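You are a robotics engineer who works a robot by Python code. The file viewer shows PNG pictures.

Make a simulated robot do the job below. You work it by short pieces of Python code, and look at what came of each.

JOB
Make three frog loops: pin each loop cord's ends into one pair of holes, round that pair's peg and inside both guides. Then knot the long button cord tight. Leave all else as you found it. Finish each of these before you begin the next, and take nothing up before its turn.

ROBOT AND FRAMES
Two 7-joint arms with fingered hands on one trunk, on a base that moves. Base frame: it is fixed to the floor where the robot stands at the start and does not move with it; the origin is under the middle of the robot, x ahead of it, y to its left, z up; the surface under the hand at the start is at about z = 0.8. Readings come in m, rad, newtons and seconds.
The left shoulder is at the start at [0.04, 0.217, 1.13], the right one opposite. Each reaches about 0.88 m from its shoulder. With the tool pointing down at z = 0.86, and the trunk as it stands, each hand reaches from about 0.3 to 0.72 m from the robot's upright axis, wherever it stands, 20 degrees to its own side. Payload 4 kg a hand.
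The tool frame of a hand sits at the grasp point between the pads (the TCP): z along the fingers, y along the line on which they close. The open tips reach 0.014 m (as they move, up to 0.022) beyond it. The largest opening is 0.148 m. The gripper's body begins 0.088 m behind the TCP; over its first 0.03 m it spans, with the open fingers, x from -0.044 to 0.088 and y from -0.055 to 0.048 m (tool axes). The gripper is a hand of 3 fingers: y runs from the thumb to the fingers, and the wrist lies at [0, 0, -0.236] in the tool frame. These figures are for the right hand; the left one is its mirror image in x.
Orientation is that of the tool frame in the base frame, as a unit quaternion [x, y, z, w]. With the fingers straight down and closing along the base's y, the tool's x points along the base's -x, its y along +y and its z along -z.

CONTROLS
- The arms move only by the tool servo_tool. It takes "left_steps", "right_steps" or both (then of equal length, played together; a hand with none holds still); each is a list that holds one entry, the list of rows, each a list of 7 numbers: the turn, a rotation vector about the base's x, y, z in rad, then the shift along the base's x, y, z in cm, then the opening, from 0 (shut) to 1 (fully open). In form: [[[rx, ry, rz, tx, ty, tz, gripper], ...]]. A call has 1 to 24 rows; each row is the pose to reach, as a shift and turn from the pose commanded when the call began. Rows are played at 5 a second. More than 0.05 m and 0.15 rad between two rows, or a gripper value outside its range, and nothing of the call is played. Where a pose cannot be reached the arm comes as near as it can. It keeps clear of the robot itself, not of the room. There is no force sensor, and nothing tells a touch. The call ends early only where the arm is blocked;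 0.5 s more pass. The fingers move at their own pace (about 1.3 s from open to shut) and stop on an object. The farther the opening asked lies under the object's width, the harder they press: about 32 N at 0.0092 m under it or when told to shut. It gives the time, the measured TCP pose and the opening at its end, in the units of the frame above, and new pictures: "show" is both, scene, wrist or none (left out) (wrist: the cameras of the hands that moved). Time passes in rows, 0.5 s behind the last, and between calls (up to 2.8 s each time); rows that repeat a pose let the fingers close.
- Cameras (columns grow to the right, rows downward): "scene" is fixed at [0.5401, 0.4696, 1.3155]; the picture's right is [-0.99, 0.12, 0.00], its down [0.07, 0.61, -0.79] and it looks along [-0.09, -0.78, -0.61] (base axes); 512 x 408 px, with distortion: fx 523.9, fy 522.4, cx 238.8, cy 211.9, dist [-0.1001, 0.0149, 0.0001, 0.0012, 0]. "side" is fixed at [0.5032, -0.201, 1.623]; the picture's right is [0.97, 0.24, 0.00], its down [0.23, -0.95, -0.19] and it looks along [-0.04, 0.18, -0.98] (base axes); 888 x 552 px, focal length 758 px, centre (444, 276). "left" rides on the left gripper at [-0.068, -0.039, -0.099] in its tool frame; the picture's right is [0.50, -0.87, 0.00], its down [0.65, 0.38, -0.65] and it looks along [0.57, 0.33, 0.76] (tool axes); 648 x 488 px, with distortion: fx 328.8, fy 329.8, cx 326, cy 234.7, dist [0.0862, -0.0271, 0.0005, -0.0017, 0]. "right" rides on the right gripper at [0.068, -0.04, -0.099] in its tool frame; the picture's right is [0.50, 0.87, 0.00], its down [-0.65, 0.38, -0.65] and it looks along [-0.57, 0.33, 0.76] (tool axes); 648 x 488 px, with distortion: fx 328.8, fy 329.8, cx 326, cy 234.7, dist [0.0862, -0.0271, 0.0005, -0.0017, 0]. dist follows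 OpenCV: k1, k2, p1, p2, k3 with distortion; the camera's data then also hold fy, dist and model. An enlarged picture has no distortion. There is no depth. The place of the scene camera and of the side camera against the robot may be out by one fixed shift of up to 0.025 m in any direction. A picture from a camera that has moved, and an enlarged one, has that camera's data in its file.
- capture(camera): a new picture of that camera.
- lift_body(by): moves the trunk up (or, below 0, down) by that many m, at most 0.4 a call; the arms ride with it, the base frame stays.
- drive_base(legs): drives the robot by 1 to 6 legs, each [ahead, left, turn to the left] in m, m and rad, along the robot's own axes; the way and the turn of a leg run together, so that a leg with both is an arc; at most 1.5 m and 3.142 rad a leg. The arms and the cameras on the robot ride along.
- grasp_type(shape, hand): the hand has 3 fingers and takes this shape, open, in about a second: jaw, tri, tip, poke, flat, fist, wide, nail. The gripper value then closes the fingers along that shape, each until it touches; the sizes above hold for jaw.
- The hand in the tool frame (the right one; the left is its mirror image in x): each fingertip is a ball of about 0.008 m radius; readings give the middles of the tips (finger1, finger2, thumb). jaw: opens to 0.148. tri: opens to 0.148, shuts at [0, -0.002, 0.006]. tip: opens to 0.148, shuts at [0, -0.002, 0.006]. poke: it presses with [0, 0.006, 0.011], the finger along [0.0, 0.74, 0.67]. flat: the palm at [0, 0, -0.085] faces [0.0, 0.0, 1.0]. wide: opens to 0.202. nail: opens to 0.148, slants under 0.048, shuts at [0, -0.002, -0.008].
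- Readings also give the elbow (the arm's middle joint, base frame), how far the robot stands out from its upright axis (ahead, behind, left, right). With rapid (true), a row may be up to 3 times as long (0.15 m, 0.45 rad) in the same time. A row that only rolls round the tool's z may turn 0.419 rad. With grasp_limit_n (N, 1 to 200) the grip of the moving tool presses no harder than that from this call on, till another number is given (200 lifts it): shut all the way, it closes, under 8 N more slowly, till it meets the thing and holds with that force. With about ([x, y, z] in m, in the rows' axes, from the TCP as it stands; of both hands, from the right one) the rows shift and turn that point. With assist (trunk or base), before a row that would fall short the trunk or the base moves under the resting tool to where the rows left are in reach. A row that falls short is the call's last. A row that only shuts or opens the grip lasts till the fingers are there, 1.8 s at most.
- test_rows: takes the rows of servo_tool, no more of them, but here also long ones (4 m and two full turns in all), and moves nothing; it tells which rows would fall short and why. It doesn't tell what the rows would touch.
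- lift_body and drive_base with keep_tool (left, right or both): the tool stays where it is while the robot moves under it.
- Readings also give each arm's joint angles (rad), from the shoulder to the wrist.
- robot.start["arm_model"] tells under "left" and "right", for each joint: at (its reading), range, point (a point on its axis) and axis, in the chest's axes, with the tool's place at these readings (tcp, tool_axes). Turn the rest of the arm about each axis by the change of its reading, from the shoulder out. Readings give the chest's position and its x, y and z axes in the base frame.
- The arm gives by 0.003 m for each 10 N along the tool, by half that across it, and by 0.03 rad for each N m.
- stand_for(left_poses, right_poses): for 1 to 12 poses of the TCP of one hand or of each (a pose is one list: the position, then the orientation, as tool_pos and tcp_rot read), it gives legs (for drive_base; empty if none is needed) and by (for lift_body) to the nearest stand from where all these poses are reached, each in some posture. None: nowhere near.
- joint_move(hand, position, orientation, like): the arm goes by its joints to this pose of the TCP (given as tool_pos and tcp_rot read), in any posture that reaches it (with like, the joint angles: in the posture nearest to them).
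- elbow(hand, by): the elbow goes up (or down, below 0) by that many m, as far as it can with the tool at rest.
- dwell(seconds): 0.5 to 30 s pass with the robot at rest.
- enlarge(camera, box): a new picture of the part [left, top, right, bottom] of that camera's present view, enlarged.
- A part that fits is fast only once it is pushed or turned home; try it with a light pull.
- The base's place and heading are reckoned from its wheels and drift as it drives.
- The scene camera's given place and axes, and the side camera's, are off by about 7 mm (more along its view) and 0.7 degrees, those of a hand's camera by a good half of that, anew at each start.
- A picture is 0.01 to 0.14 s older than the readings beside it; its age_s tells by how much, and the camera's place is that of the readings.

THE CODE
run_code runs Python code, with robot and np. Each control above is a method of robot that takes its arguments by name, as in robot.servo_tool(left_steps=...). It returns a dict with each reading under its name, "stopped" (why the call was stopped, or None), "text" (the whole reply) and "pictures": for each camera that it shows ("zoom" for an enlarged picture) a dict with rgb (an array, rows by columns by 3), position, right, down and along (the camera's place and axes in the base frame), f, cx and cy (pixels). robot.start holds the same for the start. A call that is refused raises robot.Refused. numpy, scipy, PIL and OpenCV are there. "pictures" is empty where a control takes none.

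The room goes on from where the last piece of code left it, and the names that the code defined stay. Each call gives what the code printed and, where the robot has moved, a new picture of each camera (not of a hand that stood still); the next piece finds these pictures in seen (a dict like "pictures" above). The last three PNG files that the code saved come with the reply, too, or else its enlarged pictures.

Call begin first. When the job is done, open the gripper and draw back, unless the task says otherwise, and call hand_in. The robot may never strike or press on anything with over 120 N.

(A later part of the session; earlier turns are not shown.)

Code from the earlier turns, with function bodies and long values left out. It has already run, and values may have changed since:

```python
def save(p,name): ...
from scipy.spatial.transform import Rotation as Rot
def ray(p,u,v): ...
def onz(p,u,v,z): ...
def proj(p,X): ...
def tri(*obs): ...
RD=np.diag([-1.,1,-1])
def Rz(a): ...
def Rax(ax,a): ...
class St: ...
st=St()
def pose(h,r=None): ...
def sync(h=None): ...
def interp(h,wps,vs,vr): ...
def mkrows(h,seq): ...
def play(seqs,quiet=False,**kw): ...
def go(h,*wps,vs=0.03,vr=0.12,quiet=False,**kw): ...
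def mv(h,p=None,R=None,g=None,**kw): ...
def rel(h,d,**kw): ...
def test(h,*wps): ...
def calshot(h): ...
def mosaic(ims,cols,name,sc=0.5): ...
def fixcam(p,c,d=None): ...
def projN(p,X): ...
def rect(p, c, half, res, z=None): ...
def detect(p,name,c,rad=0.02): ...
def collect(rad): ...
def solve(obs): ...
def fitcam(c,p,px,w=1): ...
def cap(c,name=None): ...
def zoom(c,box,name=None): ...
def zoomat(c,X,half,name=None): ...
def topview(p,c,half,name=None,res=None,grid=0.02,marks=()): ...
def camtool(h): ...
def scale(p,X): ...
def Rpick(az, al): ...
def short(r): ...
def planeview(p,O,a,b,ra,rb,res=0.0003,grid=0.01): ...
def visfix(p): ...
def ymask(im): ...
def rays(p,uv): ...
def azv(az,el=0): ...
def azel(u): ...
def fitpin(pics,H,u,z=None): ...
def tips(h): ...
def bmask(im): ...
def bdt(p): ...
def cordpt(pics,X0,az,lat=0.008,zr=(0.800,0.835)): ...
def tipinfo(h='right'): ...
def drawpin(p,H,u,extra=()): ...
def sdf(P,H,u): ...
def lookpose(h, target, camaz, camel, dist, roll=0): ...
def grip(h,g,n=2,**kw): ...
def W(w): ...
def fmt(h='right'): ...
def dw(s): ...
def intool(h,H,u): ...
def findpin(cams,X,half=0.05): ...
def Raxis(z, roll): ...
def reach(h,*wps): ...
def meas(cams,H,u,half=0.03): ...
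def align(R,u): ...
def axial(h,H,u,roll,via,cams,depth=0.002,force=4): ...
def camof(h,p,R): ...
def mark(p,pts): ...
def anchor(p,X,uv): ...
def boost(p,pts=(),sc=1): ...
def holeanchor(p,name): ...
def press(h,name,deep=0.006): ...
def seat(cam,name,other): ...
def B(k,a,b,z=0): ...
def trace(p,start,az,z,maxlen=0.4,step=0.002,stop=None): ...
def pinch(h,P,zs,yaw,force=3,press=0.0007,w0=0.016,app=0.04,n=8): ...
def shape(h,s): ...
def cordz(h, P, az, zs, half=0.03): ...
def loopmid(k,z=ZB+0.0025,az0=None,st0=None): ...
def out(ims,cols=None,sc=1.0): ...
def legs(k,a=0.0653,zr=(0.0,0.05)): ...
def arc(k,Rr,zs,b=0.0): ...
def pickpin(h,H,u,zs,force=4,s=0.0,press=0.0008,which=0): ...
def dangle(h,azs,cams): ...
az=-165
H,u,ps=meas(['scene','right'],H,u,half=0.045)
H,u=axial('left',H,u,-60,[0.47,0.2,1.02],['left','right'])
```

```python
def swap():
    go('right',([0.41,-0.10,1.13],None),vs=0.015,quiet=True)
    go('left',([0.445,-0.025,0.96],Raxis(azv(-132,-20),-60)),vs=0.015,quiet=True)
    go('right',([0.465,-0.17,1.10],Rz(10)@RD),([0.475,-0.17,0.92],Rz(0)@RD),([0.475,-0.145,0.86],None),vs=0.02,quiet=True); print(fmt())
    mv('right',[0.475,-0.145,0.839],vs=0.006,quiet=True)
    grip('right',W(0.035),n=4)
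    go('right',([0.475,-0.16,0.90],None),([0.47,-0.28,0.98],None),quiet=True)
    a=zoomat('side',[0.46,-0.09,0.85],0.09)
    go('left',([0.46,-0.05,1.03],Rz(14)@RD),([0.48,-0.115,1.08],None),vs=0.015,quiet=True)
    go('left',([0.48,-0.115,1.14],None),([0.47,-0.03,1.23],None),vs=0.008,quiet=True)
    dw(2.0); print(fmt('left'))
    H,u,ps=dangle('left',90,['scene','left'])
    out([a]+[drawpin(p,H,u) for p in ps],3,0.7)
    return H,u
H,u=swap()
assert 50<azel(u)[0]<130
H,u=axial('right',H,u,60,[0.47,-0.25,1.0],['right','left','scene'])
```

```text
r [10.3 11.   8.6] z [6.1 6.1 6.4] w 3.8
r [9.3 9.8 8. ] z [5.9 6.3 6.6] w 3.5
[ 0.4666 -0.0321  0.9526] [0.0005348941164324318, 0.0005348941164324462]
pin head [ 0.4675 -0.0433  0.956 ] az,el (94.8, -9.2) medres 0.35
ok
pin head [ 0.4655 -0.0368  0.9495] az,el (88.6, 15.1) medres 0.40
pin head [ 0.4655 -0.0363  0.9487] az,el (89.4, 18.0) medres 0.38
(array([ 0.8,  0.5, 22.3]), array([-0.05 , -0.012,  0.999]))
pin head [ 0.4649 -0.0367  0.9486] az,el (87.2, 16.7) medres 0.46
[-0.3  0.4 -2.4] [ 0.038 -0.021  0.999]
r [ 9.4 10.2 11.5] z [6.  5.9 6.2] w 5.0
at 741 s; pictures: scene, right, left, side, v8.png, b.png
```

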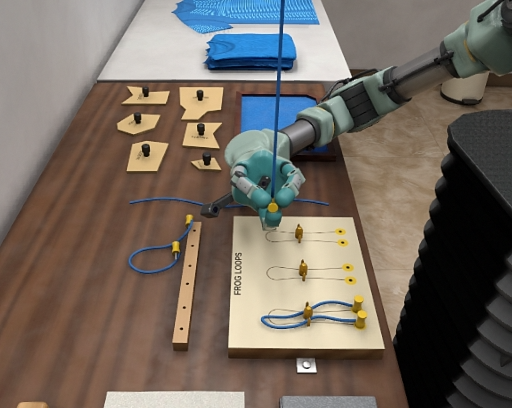

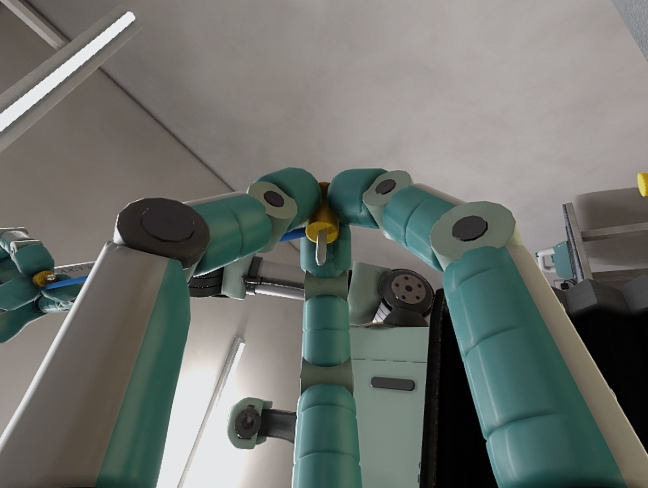

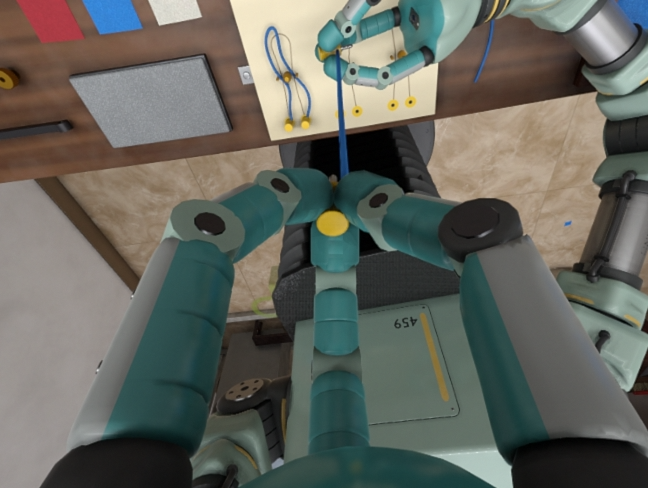

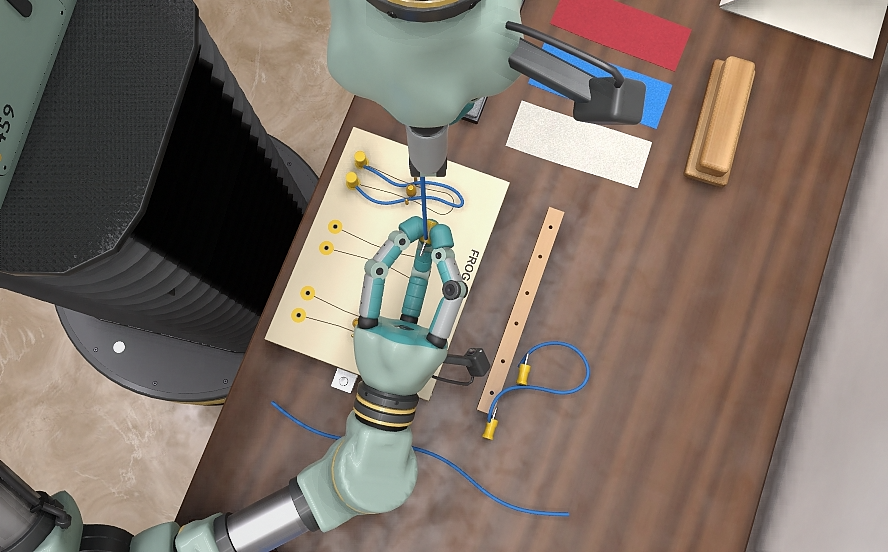

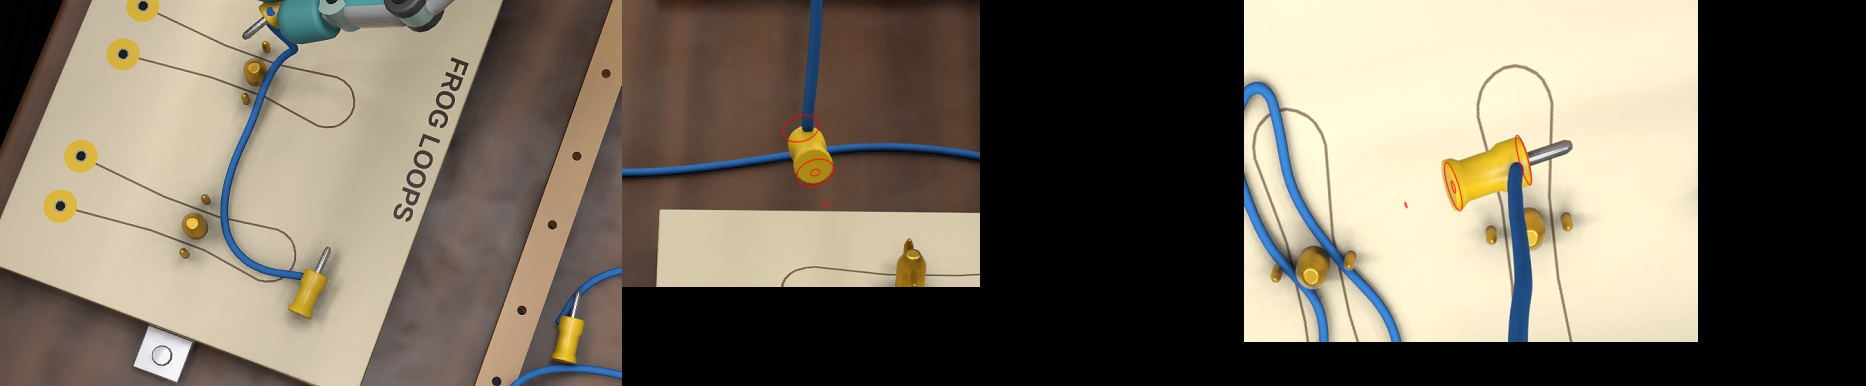

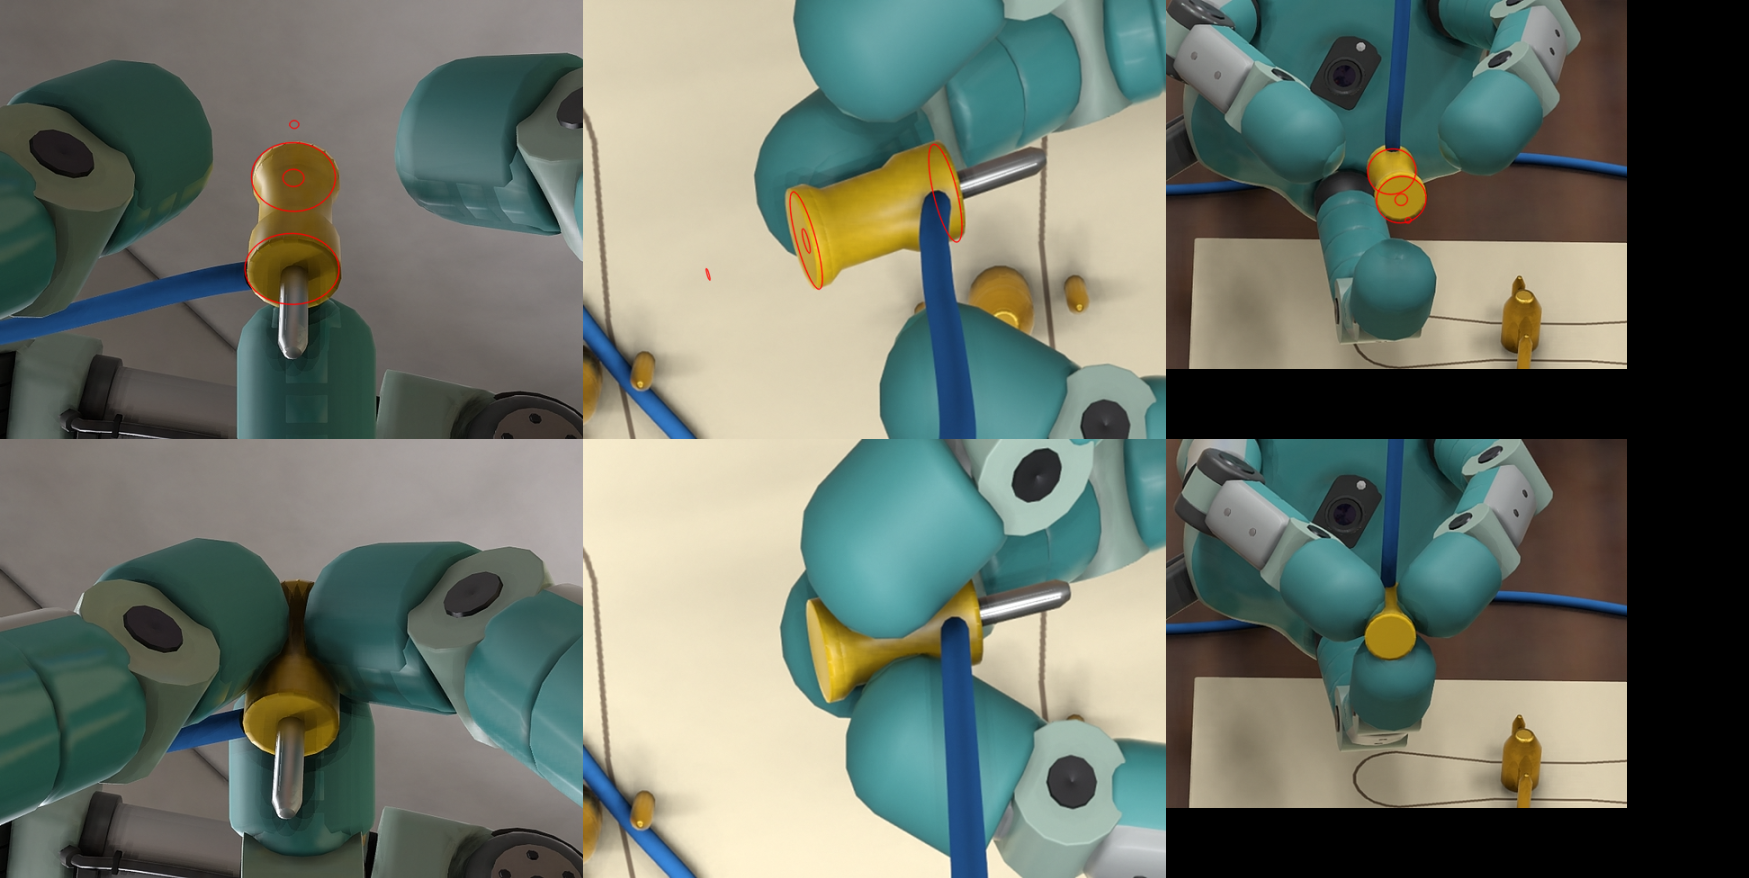

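```python
p0=st.cmd['right'][0]; print(p0,st.r['right_joint angles'])
for P in ([0.55,-0.12,0.97],[0.60,-0.15,0.97],[0.52,-0.2,0.97]):
  for az in (0,-20,-40):
    for el in (-15,-40):
      P=np.array(P)
      print(P,az,el,reach('right',(p0+[0,0,0.02],Raxis(azv(87,el),60)),((p0+P)/2,Raxis(azv(40,el),60)),(P,Raxis(azv(az,el),60)))[:110])
```

```text
[ 0.4655 -0.0344  0.9493] [0.616, 0.653, -0.871, 1.642, -0.602, 1.019, -1.011]
[ 0.55 -0.12  0.97] 0 -15 ok
[ 0.55 -0.12  0.97] 0 -40 ok
[ 0.55 -0.12  0.97] -20 -15 ok
[ 0.55 -0.12  0.97] -20 -40 ok
[ 0.55 -0.12  0.97] -40 -15 ok
[ 0.55 -0.12  0.97] -40 -40 ok
[ 0.6  -0.15  0.97] 0 -15 ok
[ 0.6  -0.15  0.97] 0 -40 ok
[ 0.6  -0.15  0.97] -20 -15 ok
[ 0.6  -0.15  0.97] -20 -40 ok
[ 0.6  -0.15  0.97] -40 -15 ok
[ 0.6  -0.15  0.97] -40 -40 ok
[ 0.52 -0.2   0.97] 0 -15 right row 3 (row 3: joint 4 at its end; short by 0.034 m and 0.279 rad; another posture does; with assist the 
[ 0.52 -0.2   0.97] 0 -40 ok
[ 0.52 -0.2   0.97] -20 -15 right row 3 (row 3: joint 4 at its end; short by 0.06 m and 0.733 rad; another posture does; with assist the r
[ 0.52 -0.2   0.97] -20 -40 ok
[ 0.52 -0.2   0.97] -40 -15 right row 3 (row 3: joint 4 at its end; short by 0.069 m and 1.117 rad; another posture does; with assist the 
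[ 0.52 -0.2   0.97] -40 -40 ok
at 741 s; pictures: scene, side
```

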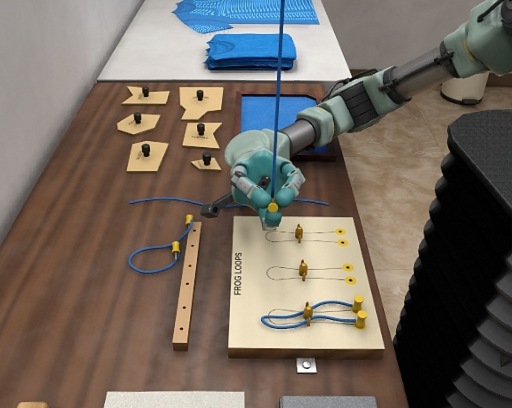

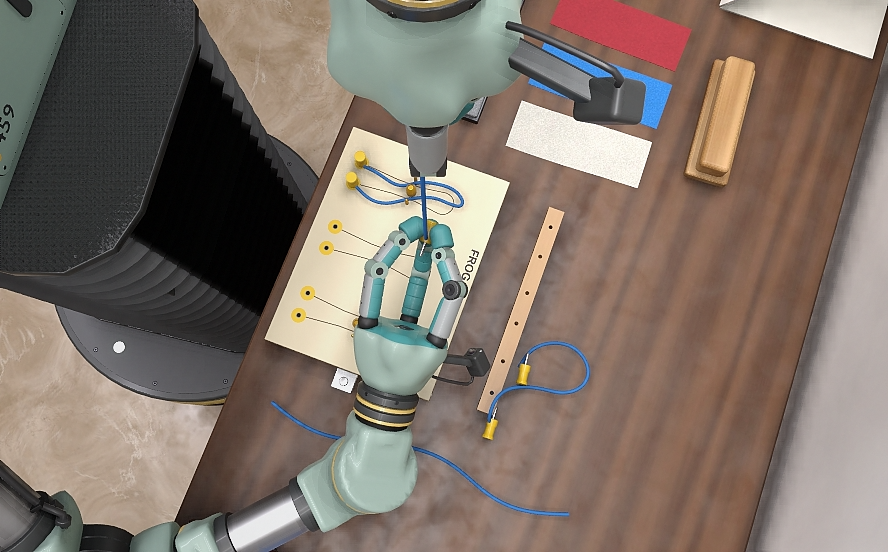

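```python
Rl=Rax([0.35,0.94,0],-30)@Rz(14)@RD; print(Rl[:,2])
Pl=np.array([0.535,-0.085,1.225]); Pr=np.array([0.55,-0.10,0.955])
wl=[([0.48,-0.035,1.22],None),(Pl,Rl)]
wr=[([0.47,-0.04,0.965],Raxis(azv(87,-15),60)),([0.51,-0.07,0.965],Raxis(azv(40,-15),60)),(Pr+[0,0,0.01],Raxis(azv(-40,-15),60)),(Pr,None)]
print(reach('left',*wl),reach('right',*wr))
assert reach('left',*wl)=='ok' and reach('right',*wr)=='ok'
go('left',wl[0],vs=0.01); go('right',*wr[:2],vs=0.01)
sr=interp('right',wr[2:3],0.01,0.08); n=len(sr)
d=np.linalg.norm(Pl-st.cmd['left'][0]); a=Rot.from_matrix(Rl@st.cmd['left'][1].T).magnitude()
play({'left':interp('left',[wl[1]],d/n,a/n),'right':sr})
mv('right',Pr,vs=0.005)
grip('right',W(0.06),n=4)
go('right',(Pr-azv(-40,-15)*0.05,None),vs=0.008)
dw(1.5)
out([zoomat('scene',Pr,0.05),zoomat('left',Pr,0.05),zoomat('right',Pr,0.05)])
```

```text
[ 0.4686 -0.1745 -0.866 ]
ok ok
left pos [ 0.4805 -0.0362  1.2222] err [ 0.5 -1.2  2.2] rerr [-0.01  0.11 -0.11] w 0.0025
right pos [ 0.5098 -0.0688  0.9646] err [-0.2  1.2 -0.4] rerr [-0.04  0.06 -0.21] w 0.0046
OFF right [-0.0048  0.0021  0.0019] 0.1547307223660234
STOPPED stopped in row 18 (right hand): the arm was blocked; the commanded pose is now the measured one
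time: 749.2
left_tool_pos: [0.5264, -0.0798, 1.2252]
left_tcp_rot: [-0.118, 0.965, -0.107, 0.208]
left_grip_width: 0.0023
left_shape: jaw
left_fingertips: [[-0.0077, 0.0059, 0.0061], [0.0094, 0.0052, 0.0064], [-0.0001, -0.0077, 0.0054]]
left_joint angles: [2.519, -0.009, -2.042, 1.255, -1.255, 1.417, -0.656]
left_elbow: [0.263, 0.1847, 1.4104]
right_tool_pos: [0.5452, -0.0979, 0.9669]
right_tcp_rot: [0.009, 0.792, -0.309, 0.526]
right_grip_width: 0.0042
right_shape: jaw
right_fingertips: [[0.0076, 0.0041, 0.0065], [-0.0086, 0.0054, 0.0061], [-0.0001, -0.0115, 0.0062]]
right_joint angles: [0.749, 0.031, -0.991, 2.018, 0.531, -2.887, 0.15]
right_elbow: [0.301, -0.205, 0.8663]
left joints allow a turn about the tool's z of: [2.269, -3.84]
right joints allow a turn about the tool's z of: [2.094, -3.142]
trunk travel left (down, up): [-0.295, 0.211]
robot x, y, heading: [0.0034, 0.0001, -0.001]
stands out: [0.57, 0.276, 0.28, 0.286]
chest position: [0.0034, -0.0007, 1.123]
chest axes: [[1.0, 0.0, -0.0024], [0.0, 1.0, 0.0005], [0.0024, -0.0005, 1.0]]
stopped in row 18 (right hand): the arm was blocked; the commanded pose is now the measured one
Traceback (most recent call last):
  File "code80", line 11, in <module>
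    play({'left':interp('left',[wl[1]],d/n,a/n),'right':sr})
    ~~~~^^^^^^^^^^^^^^^^^^^^^^^^^^^^^^^^^^^^^^^^^^^^^^^^^^^^
  File "code4", line 42, in play
    raise RuntimeError('stopped')
RuntimeError: stopped
at 749 s; pictures: scene, right, left, side
```

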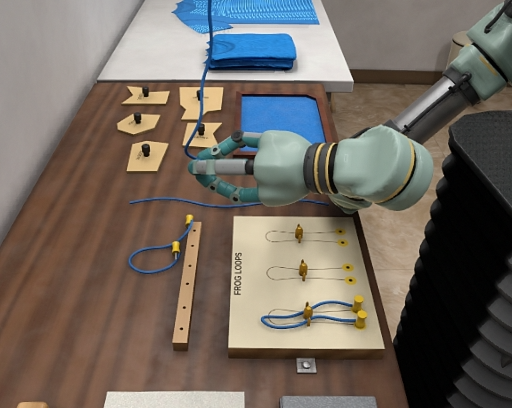

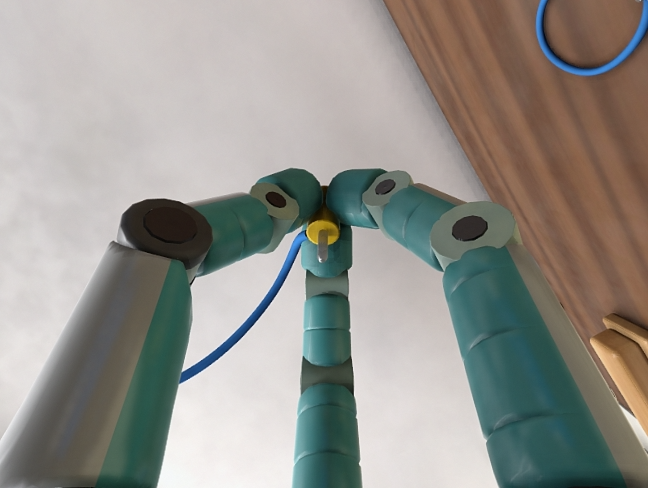

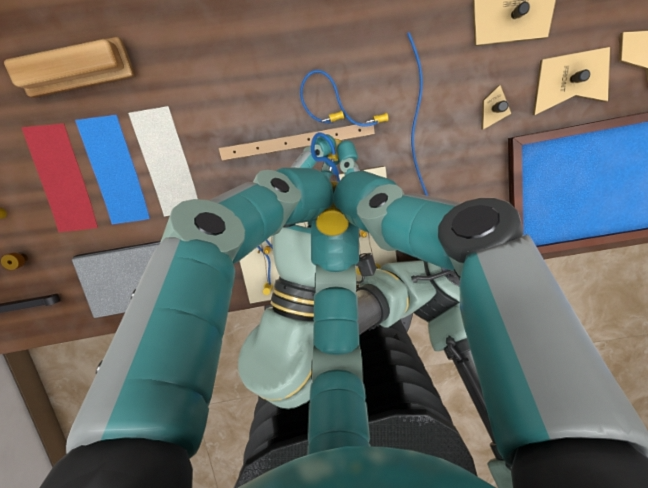

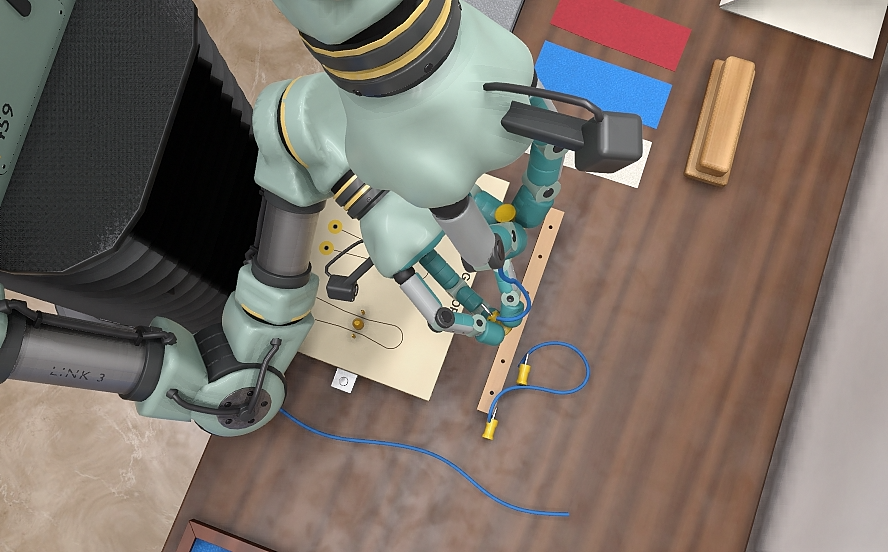

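```python
r=robot.lift_body(by=0.06); st.r=r; sync(); print(r['stopped'],r['right_elbow'],r['right_joint angles'],r['right_tool_pos'],r['left_tool_pos'])
p,R=pose('right'); print(azel(R[:,2]),fmt(),fmt('left'))
p=zoom('side',[200,330,450,500]); out([p,zoom('scene',[280,160,400,250])])
```

```text
None [0.2995, -0.199, 0.927] [0.744, 0.03, -0.99, 2.021, 0.52, -2.88, 0.14] [0.5461, -0.097, 1.0266] [0.5284, -0.0797, 1.2824]
(-31.1, -14.9) r [ 8.6 10.2 11.5] z [6.5 6.1 6.2] w 4.2 r [ 9.7 10.6  7.7] z [6.1 5.5 5.4] w 2.3
at 753 s; pictures: scene, right, left, side, v9.png
```

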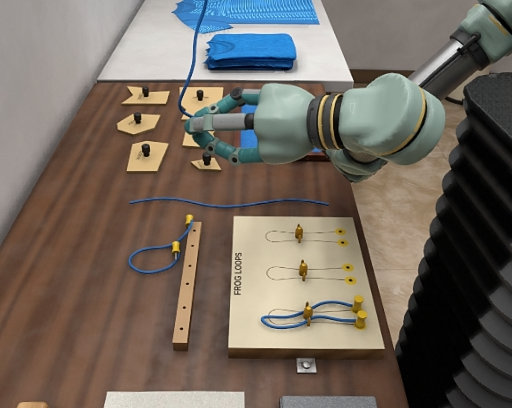

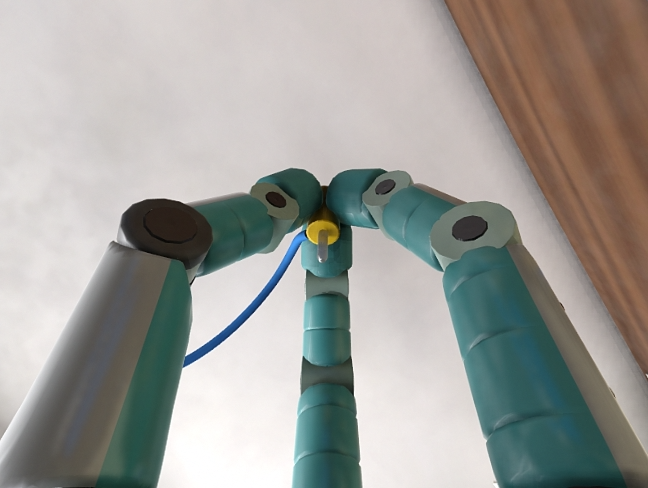

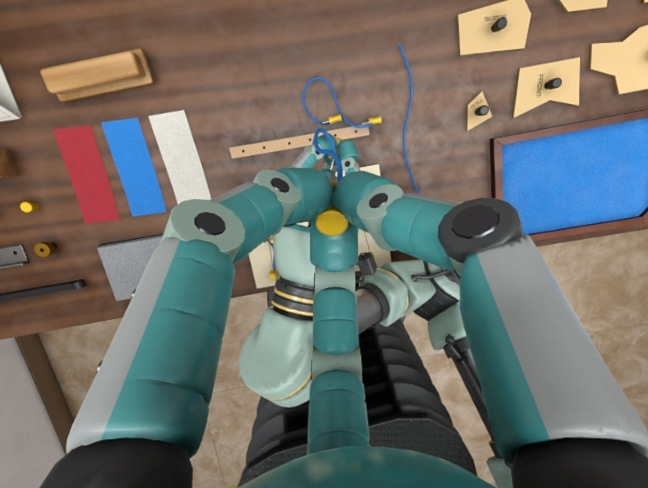

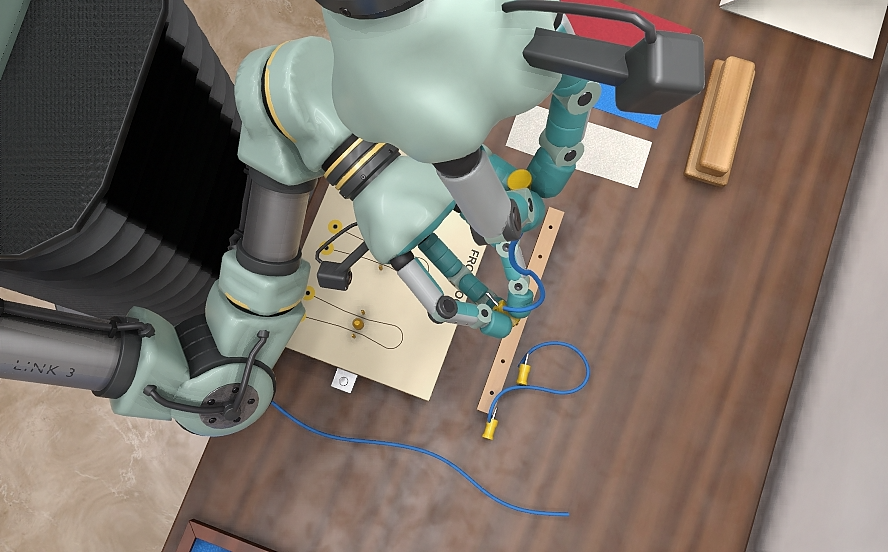

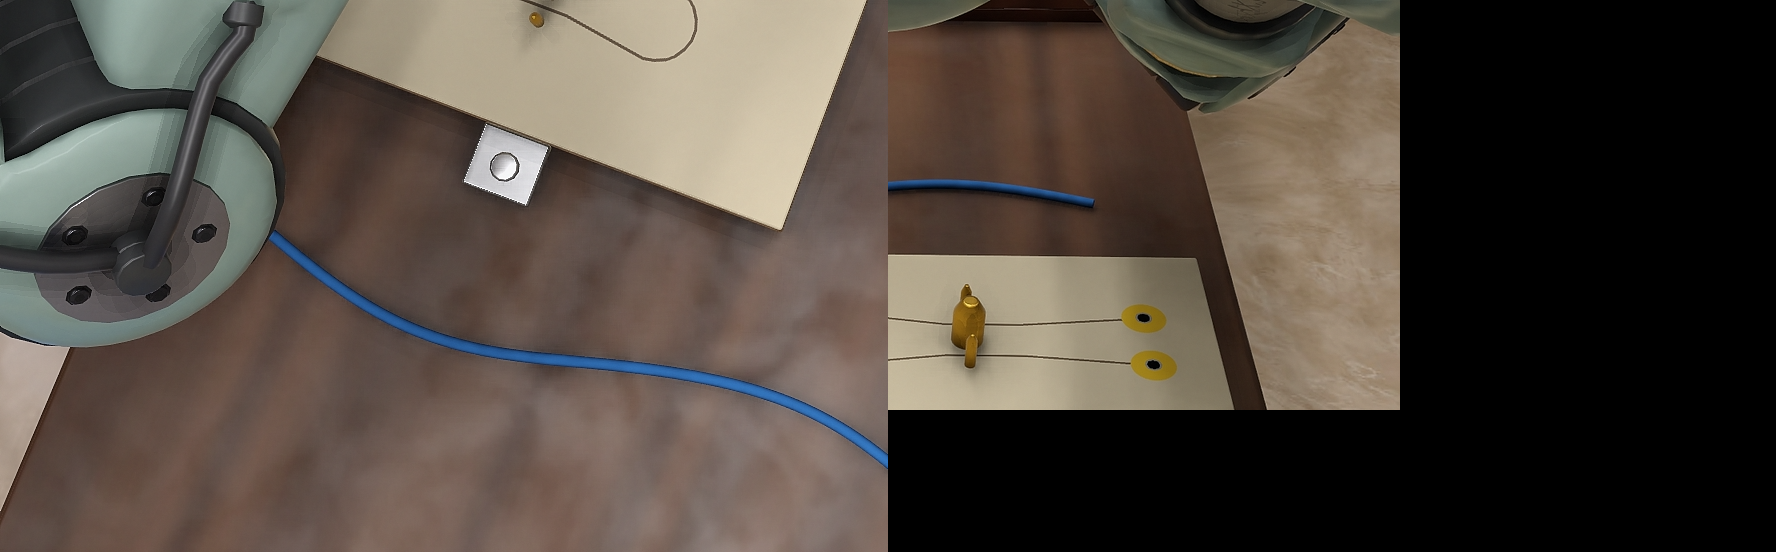

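```python
def elb(): return {h:st.r[h+'_elbow'] for h in('left','right')}
print(reach('left',([0.540,-0.090,1.298],None)))
mv('left',[0.540,-0.090,1.298],vs=0.005)
grip('right',W(0.07),n=4)
Pr,Rr=st.cmd['right']
print(reach('right',(Pr-Rr[:,2]*0.04,None)),reach('right',(Pr-Rr[:,2]*0.035+[0,0,-0.0],Raxis(azv(-20,-20),60))))
out([zoomat('scene',Pr,0.05),zoomat('left',Pr,0.05),zoomat('right',Pr,0.05)]); print(elb(),st.r['right_joint angles'])
```

```text
ok
left pos [ 0.5412 -0.0909  1.2996] err [ 1.2 -0.9  1.6] rerr [0. 0. 0.] w 0.0024
ok ok
{'left': [0.265, 0.1636, 1.4665], 'right': [0.2986, -0.2052, 0.926]} [0.745, 0.03, -0.984, 2.026, 0.522, -2.882, 0.136]
at 760 s; pictures: scene, right, left, side, v10.png
```

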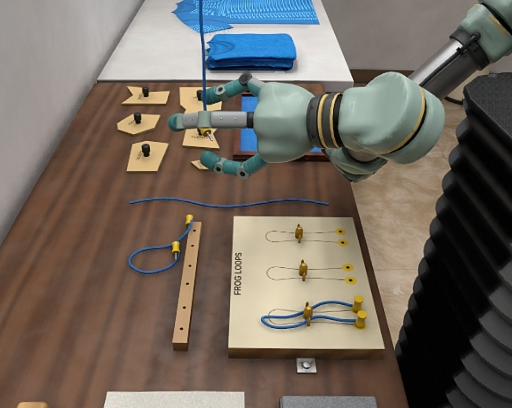

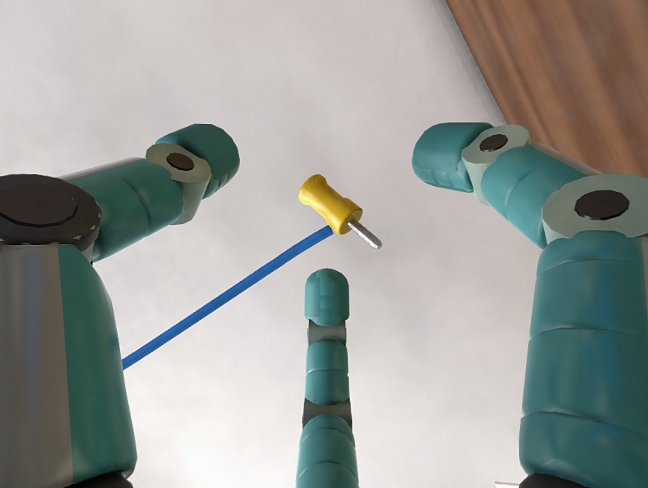

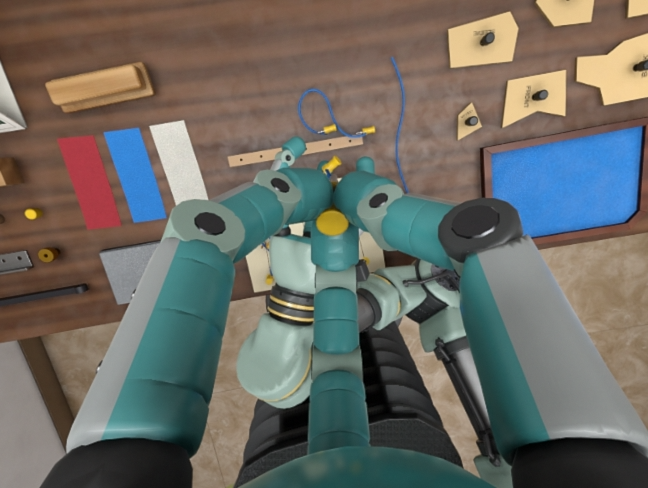

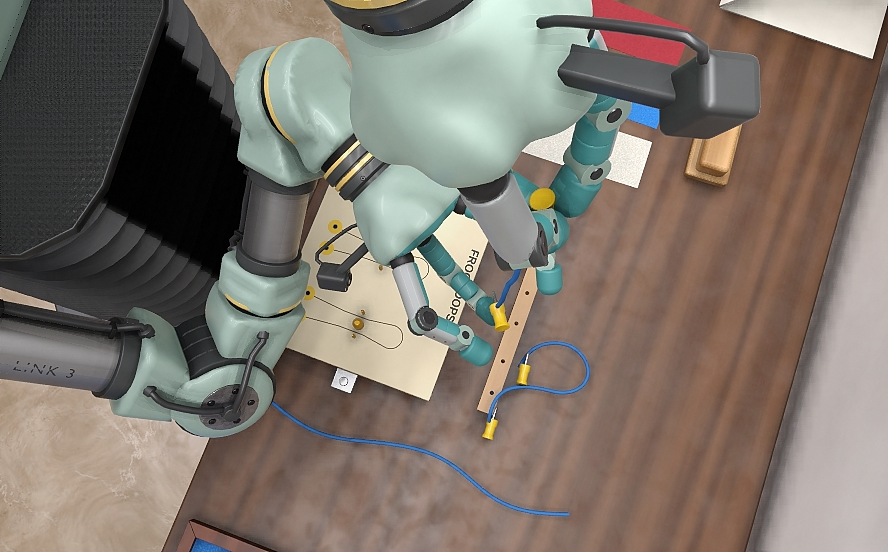

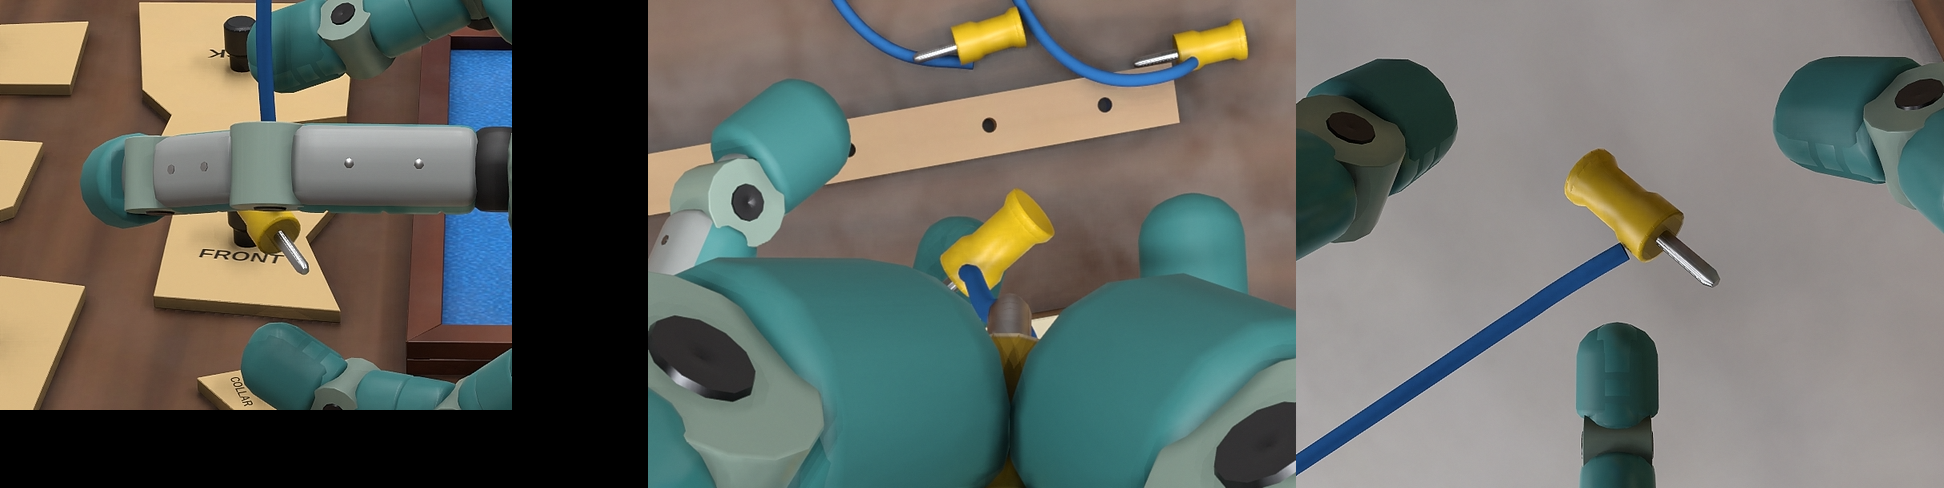

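```python
def safe(h,*wps,vs=0.012,vr=0.08,chunk=5,zmin=0.905):
    seq=interp(h,wps,vs,vr)
    for i in range(0,len(seq),chunk):
        play({h:seq[i:i+chunk]},quiet=True); e=st.r[h+'_elbow']
        if e[2]<zmin and e[0]>0.2:
            r=robot.elbow(hand=h,by=0.08); st.r=r; print('elbow raised',e,r[h+'_elbow'])
            if r[h+'_elbow'][2]<zmin: raise RuntimeError('elbow low')
    print(h,pose(h)[0],st.r[h+'_elbow'],st.r[h+'_joint angles'])
wr=[(Pr-azv(-15,-25)*0.03,Raxis(azv(-15,-25),60)),(Pr-azv(15,-25)*0.065,Raxis(azv(15,-25),60)),([0.48,-0.19,1.03],Raxis(azv(50,-35),60)),([0.46,-0.26,1.02],Rz(120)@RD)]
print(reach('right',*wr))
safe('right',*wr[:2]); safe('right',*wr[2:],vs=0.02,vr=0.12)
```

```text
right row 2, 3, 4 (row 2: joint 4 at its end; short by 0.018 m and 0.209 rad; another posture does; with assist the robot looks for a place from which
elbow raised [0.2669, -0.2314, 0.8989] [0.3181, -0.3342, 0.9788]
OFF right [ 0.0146  0.0071 -0.0059] 0.19770003563215063
STOPPED None
time: 766.6
left_tool_pos: [0.5415, -0.0913, 1.2997]
left_tcp_rot: [-0.119, 0.966, -0.104, 0.204]
left_grip_width: 0.0022
left_shape: jaw
left_fingertips: [[-0.0082, 0.005, 0.0052], [0.0079, 0.0058, 0.007], [-0.0001, -0.0077, 0.0054]]
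left_joint angles: [2.503, -0.07, -2.047, 1.103, -1.244, 1.501, -0.761]
left_elbow: [0.2691, 0.1622, 1.4673]
right_tool_pos: [0.5038, -0.1051, 1.0482]
right_tcp_rot: [-0.244, 0.807, -0.122, 0.523]
right_grip_width: 0.0691
right_shape: jaw
right_fingertips: [[0.0376, 0.0213, 0.0061], [-0.037, 0.0206, 0.0057], [0.0001, -0.043, 0.0056]]
right_joint angles: [0.878, 0.394, -0.922, 2.519, 1.187, -2.676, 0.009]
right_elbow: [0.3167, -0.3346, 0.9766]
right hand out of reach, approached as far as the arm can: row 1 (row 1: joint 4 at its end (1 is at the shoulder); short by 0.006 m and 0.07 rad)
right joints allow a turn about the tool's z of: [2.094, -4.014]
trunk travel left (down, up): [-0.355, 0.151]
robot x, y, heading: [0.0035, 0.0001, -0.001]
stands out: [0.585, 0.276, 0.276, 0.414]
chest position: [0.0048, -0.0015, 1.1842]
chest axes: [[1.0, 0.0, -0.0041], [0.0, 1.0, 0.0009], [0.0041, -0.0009, 1.0]]
Traceback (most recent call last):
  File "code83", line 12, in <module>
    safe('right',*wr[:2]); safe('right',*wr[2:],vs=0.02,vr=0.12)
    ~~~~^^^^^^^^^^^^^^^^^
  File "code83", line 5, in safe
    play({h:seq[i:i+chunk]},quiet=True); e=st.r[h+'_elbow']
    ~~~~^^^^^^^^^^^^^^^^^^^^^^^^^^^^^^^
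  File "code4", line 42, in play
    raise RuntimeError('stopped')
RuntimeError: stopped
at 767 s; pictures: scene, right, side
```

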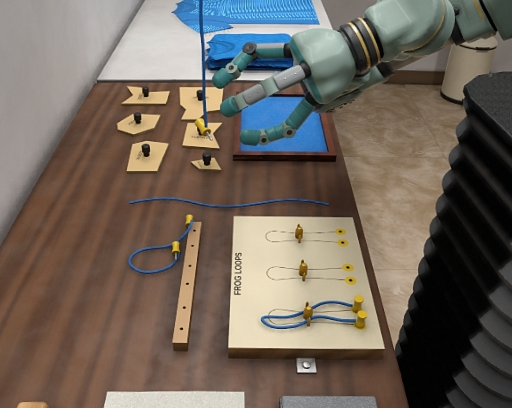

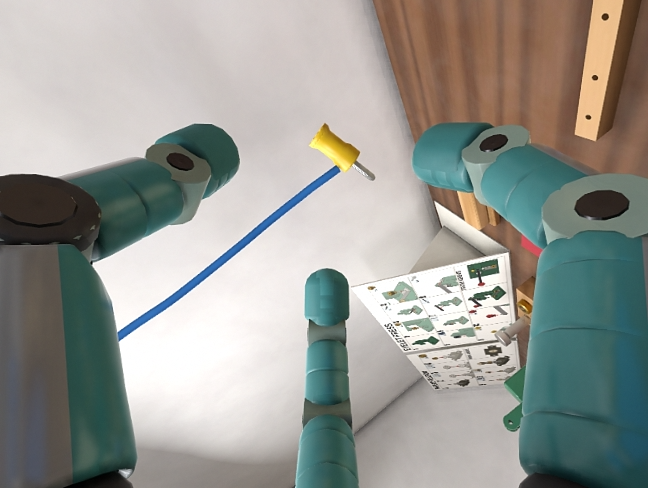

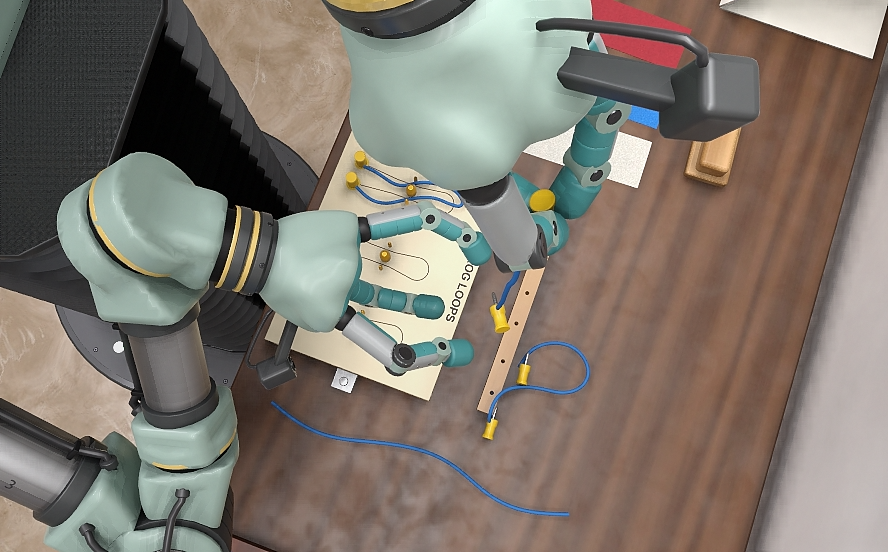

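```python
wr=[([0.505,-0.14,1.04],Raxis(azv(10,-25),60)),([0.54,-0.22,1.04],Raxis(azv(20,-30),60)),([0.55,-0.34,1.05],Raxis(azv(30,-35),60))]
t=reach('right',*wr); print(t); assert t=='ok'
safe('right',*wr,vs=0.015)
like=[1.637, 1.108, -1.388, 2.072, -2.208, 2.206, 1.772-2.09]
r=robot.joint_move(hand='right',position=[0.47,-0.36,1.05],orientation=Rot.from_matrix(Rz(120)@RD).as_quat().tolist(),like=like); st.r=r; sync('right')
print(r['stopped'],r['right_joint angles'],r['right_elbow'],r['right_tool_pos'])
```

```text
right row 1, 2 (row 1: joint 4 at its end; short by 0.035 m and 0.105 rad; another posture does; with assist the robot looks for a place from which th
Traceback (most recent call last):
  File "code84", line 3, in <module>
    t=reach('right',*wr); print(t); assert t=='ok'
                                           ^^^^^^^
AssertionError
at 767 s; pictures: scene, side
```

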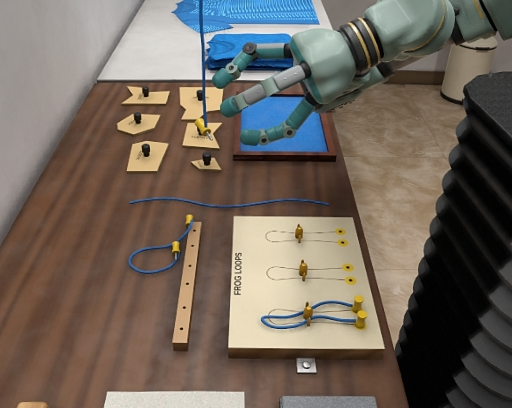

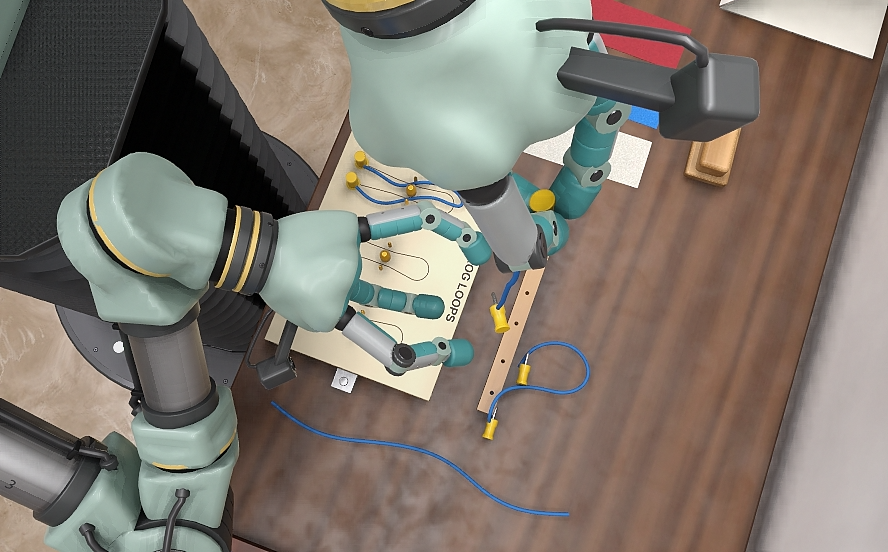

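```python
wr=[([0.495,-0.125,1.04],Raxis(azv(3,-42),60)),([0.50,-0.20,1.03],Raxis(azv(10,-55),60)),([0.52,-0.35,1.05],Raxis(azv(20,-60),60))]
t=reach('right',*wr); print(t); assert t=='ok'
safe('right',*wr,vs=0.015)
like=[1.637, 1.108, -1.388, 2.072, -2.208, 2.206, 1.772-2.09]
r=robot.joint_move(hand='right',position=[0.47,-0.36,1.06],orientation=Rot.from_matrix(Rz(120)@RD).as_quat().tolist(),like=like); st.r=r; sync('right')
print(r['stopped'],r['right_joint angles'],r['right_elbow'],r['right_tool_pos'])
```

```text
ok
right [ 0.5194 -0.351   1.0508] [0.2264, -0.521, 1.0909] [0.969, 1.011, -0.445, 1.981, 2.039, -2.166, -1.016]
None [1.796, 1.044, -1.511, 1.759, -2.224, 2.251, -0.597] [0.245, -0.5176, 1.2342] [0.4686, -0.3612, 1.0602]
at 782 s; pictures: scene, right, side
```

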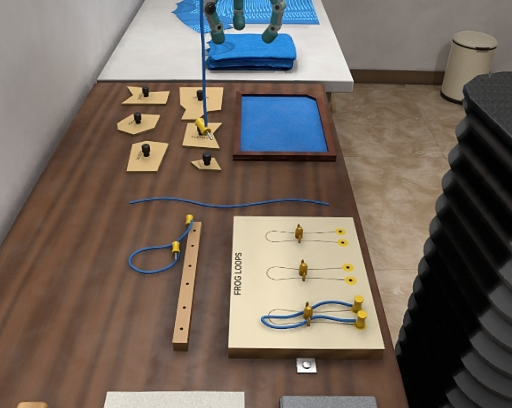

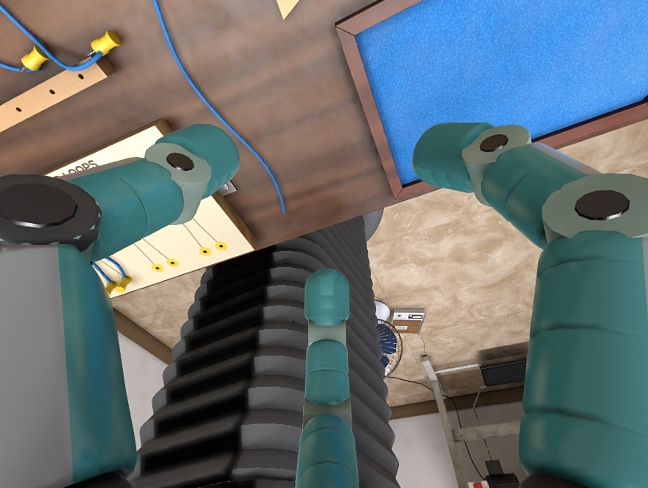

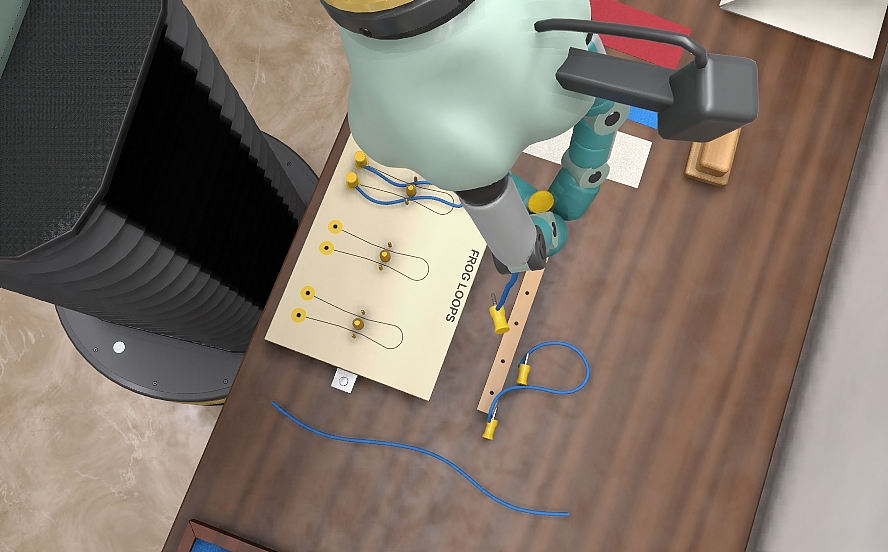

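```python
ERR={'left':[],'right':[]}
_play=play
def play(seqs,quiet=False,**kw):
    r=_play(seqs,quiet=quiet,**kw)
    for h in seqs:
        p,R=pose(h); ERR[h].append(np.r_[p-st.cmd[h][0],Rot.from_matrix(R@st.cmd[h][1].T).as_rotvec()])
        e=r[h+'_elbow']
        if e[2]<0.93: print('LOW ELBOW',h,e)
    return r
def debias(h,n=8):
    ERR[h].clear()
    for k in range(n): rel(h,[0,0,0.004 if k%2==0 else -0.004],quiet=True)
    m=np.mean(ERR[h],0); p,R=st.cmd[h]; st.cmd[h]=(p+m[:3],Rot.from_rotvec(m[3:]).as_matrix()@R); print('bias',h,m[:3]*1000,np.degrees(m[3:]))
go('left',([0.45,-0.02,1.25],Rz(14)@RD),vs=0.008,vr=0.06)
debias('right'); debias('left',6)
def dangle(h,cams):
    p,R=st.cmd[h]; X=p+[0,0,-0.275]
    ps,C,e=findpin(cams,X,0.045); best=None
    for azs in (0,90,180,270):
        H,u=fitpin(ps,C-azv(azs,-17)*0.01,azv(azs,-17)); el=azel(u)[1]
        if best is None or abs(el+17)<best[0]: best=(abs(el+17),H,u)
    print('->',best[1],azel(best[2]))
    return best[1],best[2],ps
dw(1.0)
H,u,ps=dangle('left',['scene','left'])
out([drawpin(p,H,u) for p in ps])
```

```text
left pos [ 0.449  -0.0211  1.2523] err [-1.  -1.1  2.3] rerr [ 0.1   0.13 -0.11] w 0.002
bias right [1.0875 1.2    0.25  ] [-0.0496  0.0286 -0.0001]
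bias left [-0.3    -0.65    1.6667] [ 0.0618  0.123  -0.0483]
pin head [ 0.4453 -0.0243  0.9717] az,el (-63.7, 18.5) medres 0.36
pin head [ 0.4535 -0.0414  0.9777] az,el (115.4, -16.1) medres 0.26
pin head [ 0.4536 -0.0412  0.978 ] az,el (116.4, -18.1) medres 0.27
pin head [ 0.4453 -0.0243  0.9717] az,el (-63.8, 18.5) medres 0.36
-> [ 0.4535 -0.0414  0.9777] (115.4, -16.1)
at 798 s; pictures: scene, left, side, v11.png
```

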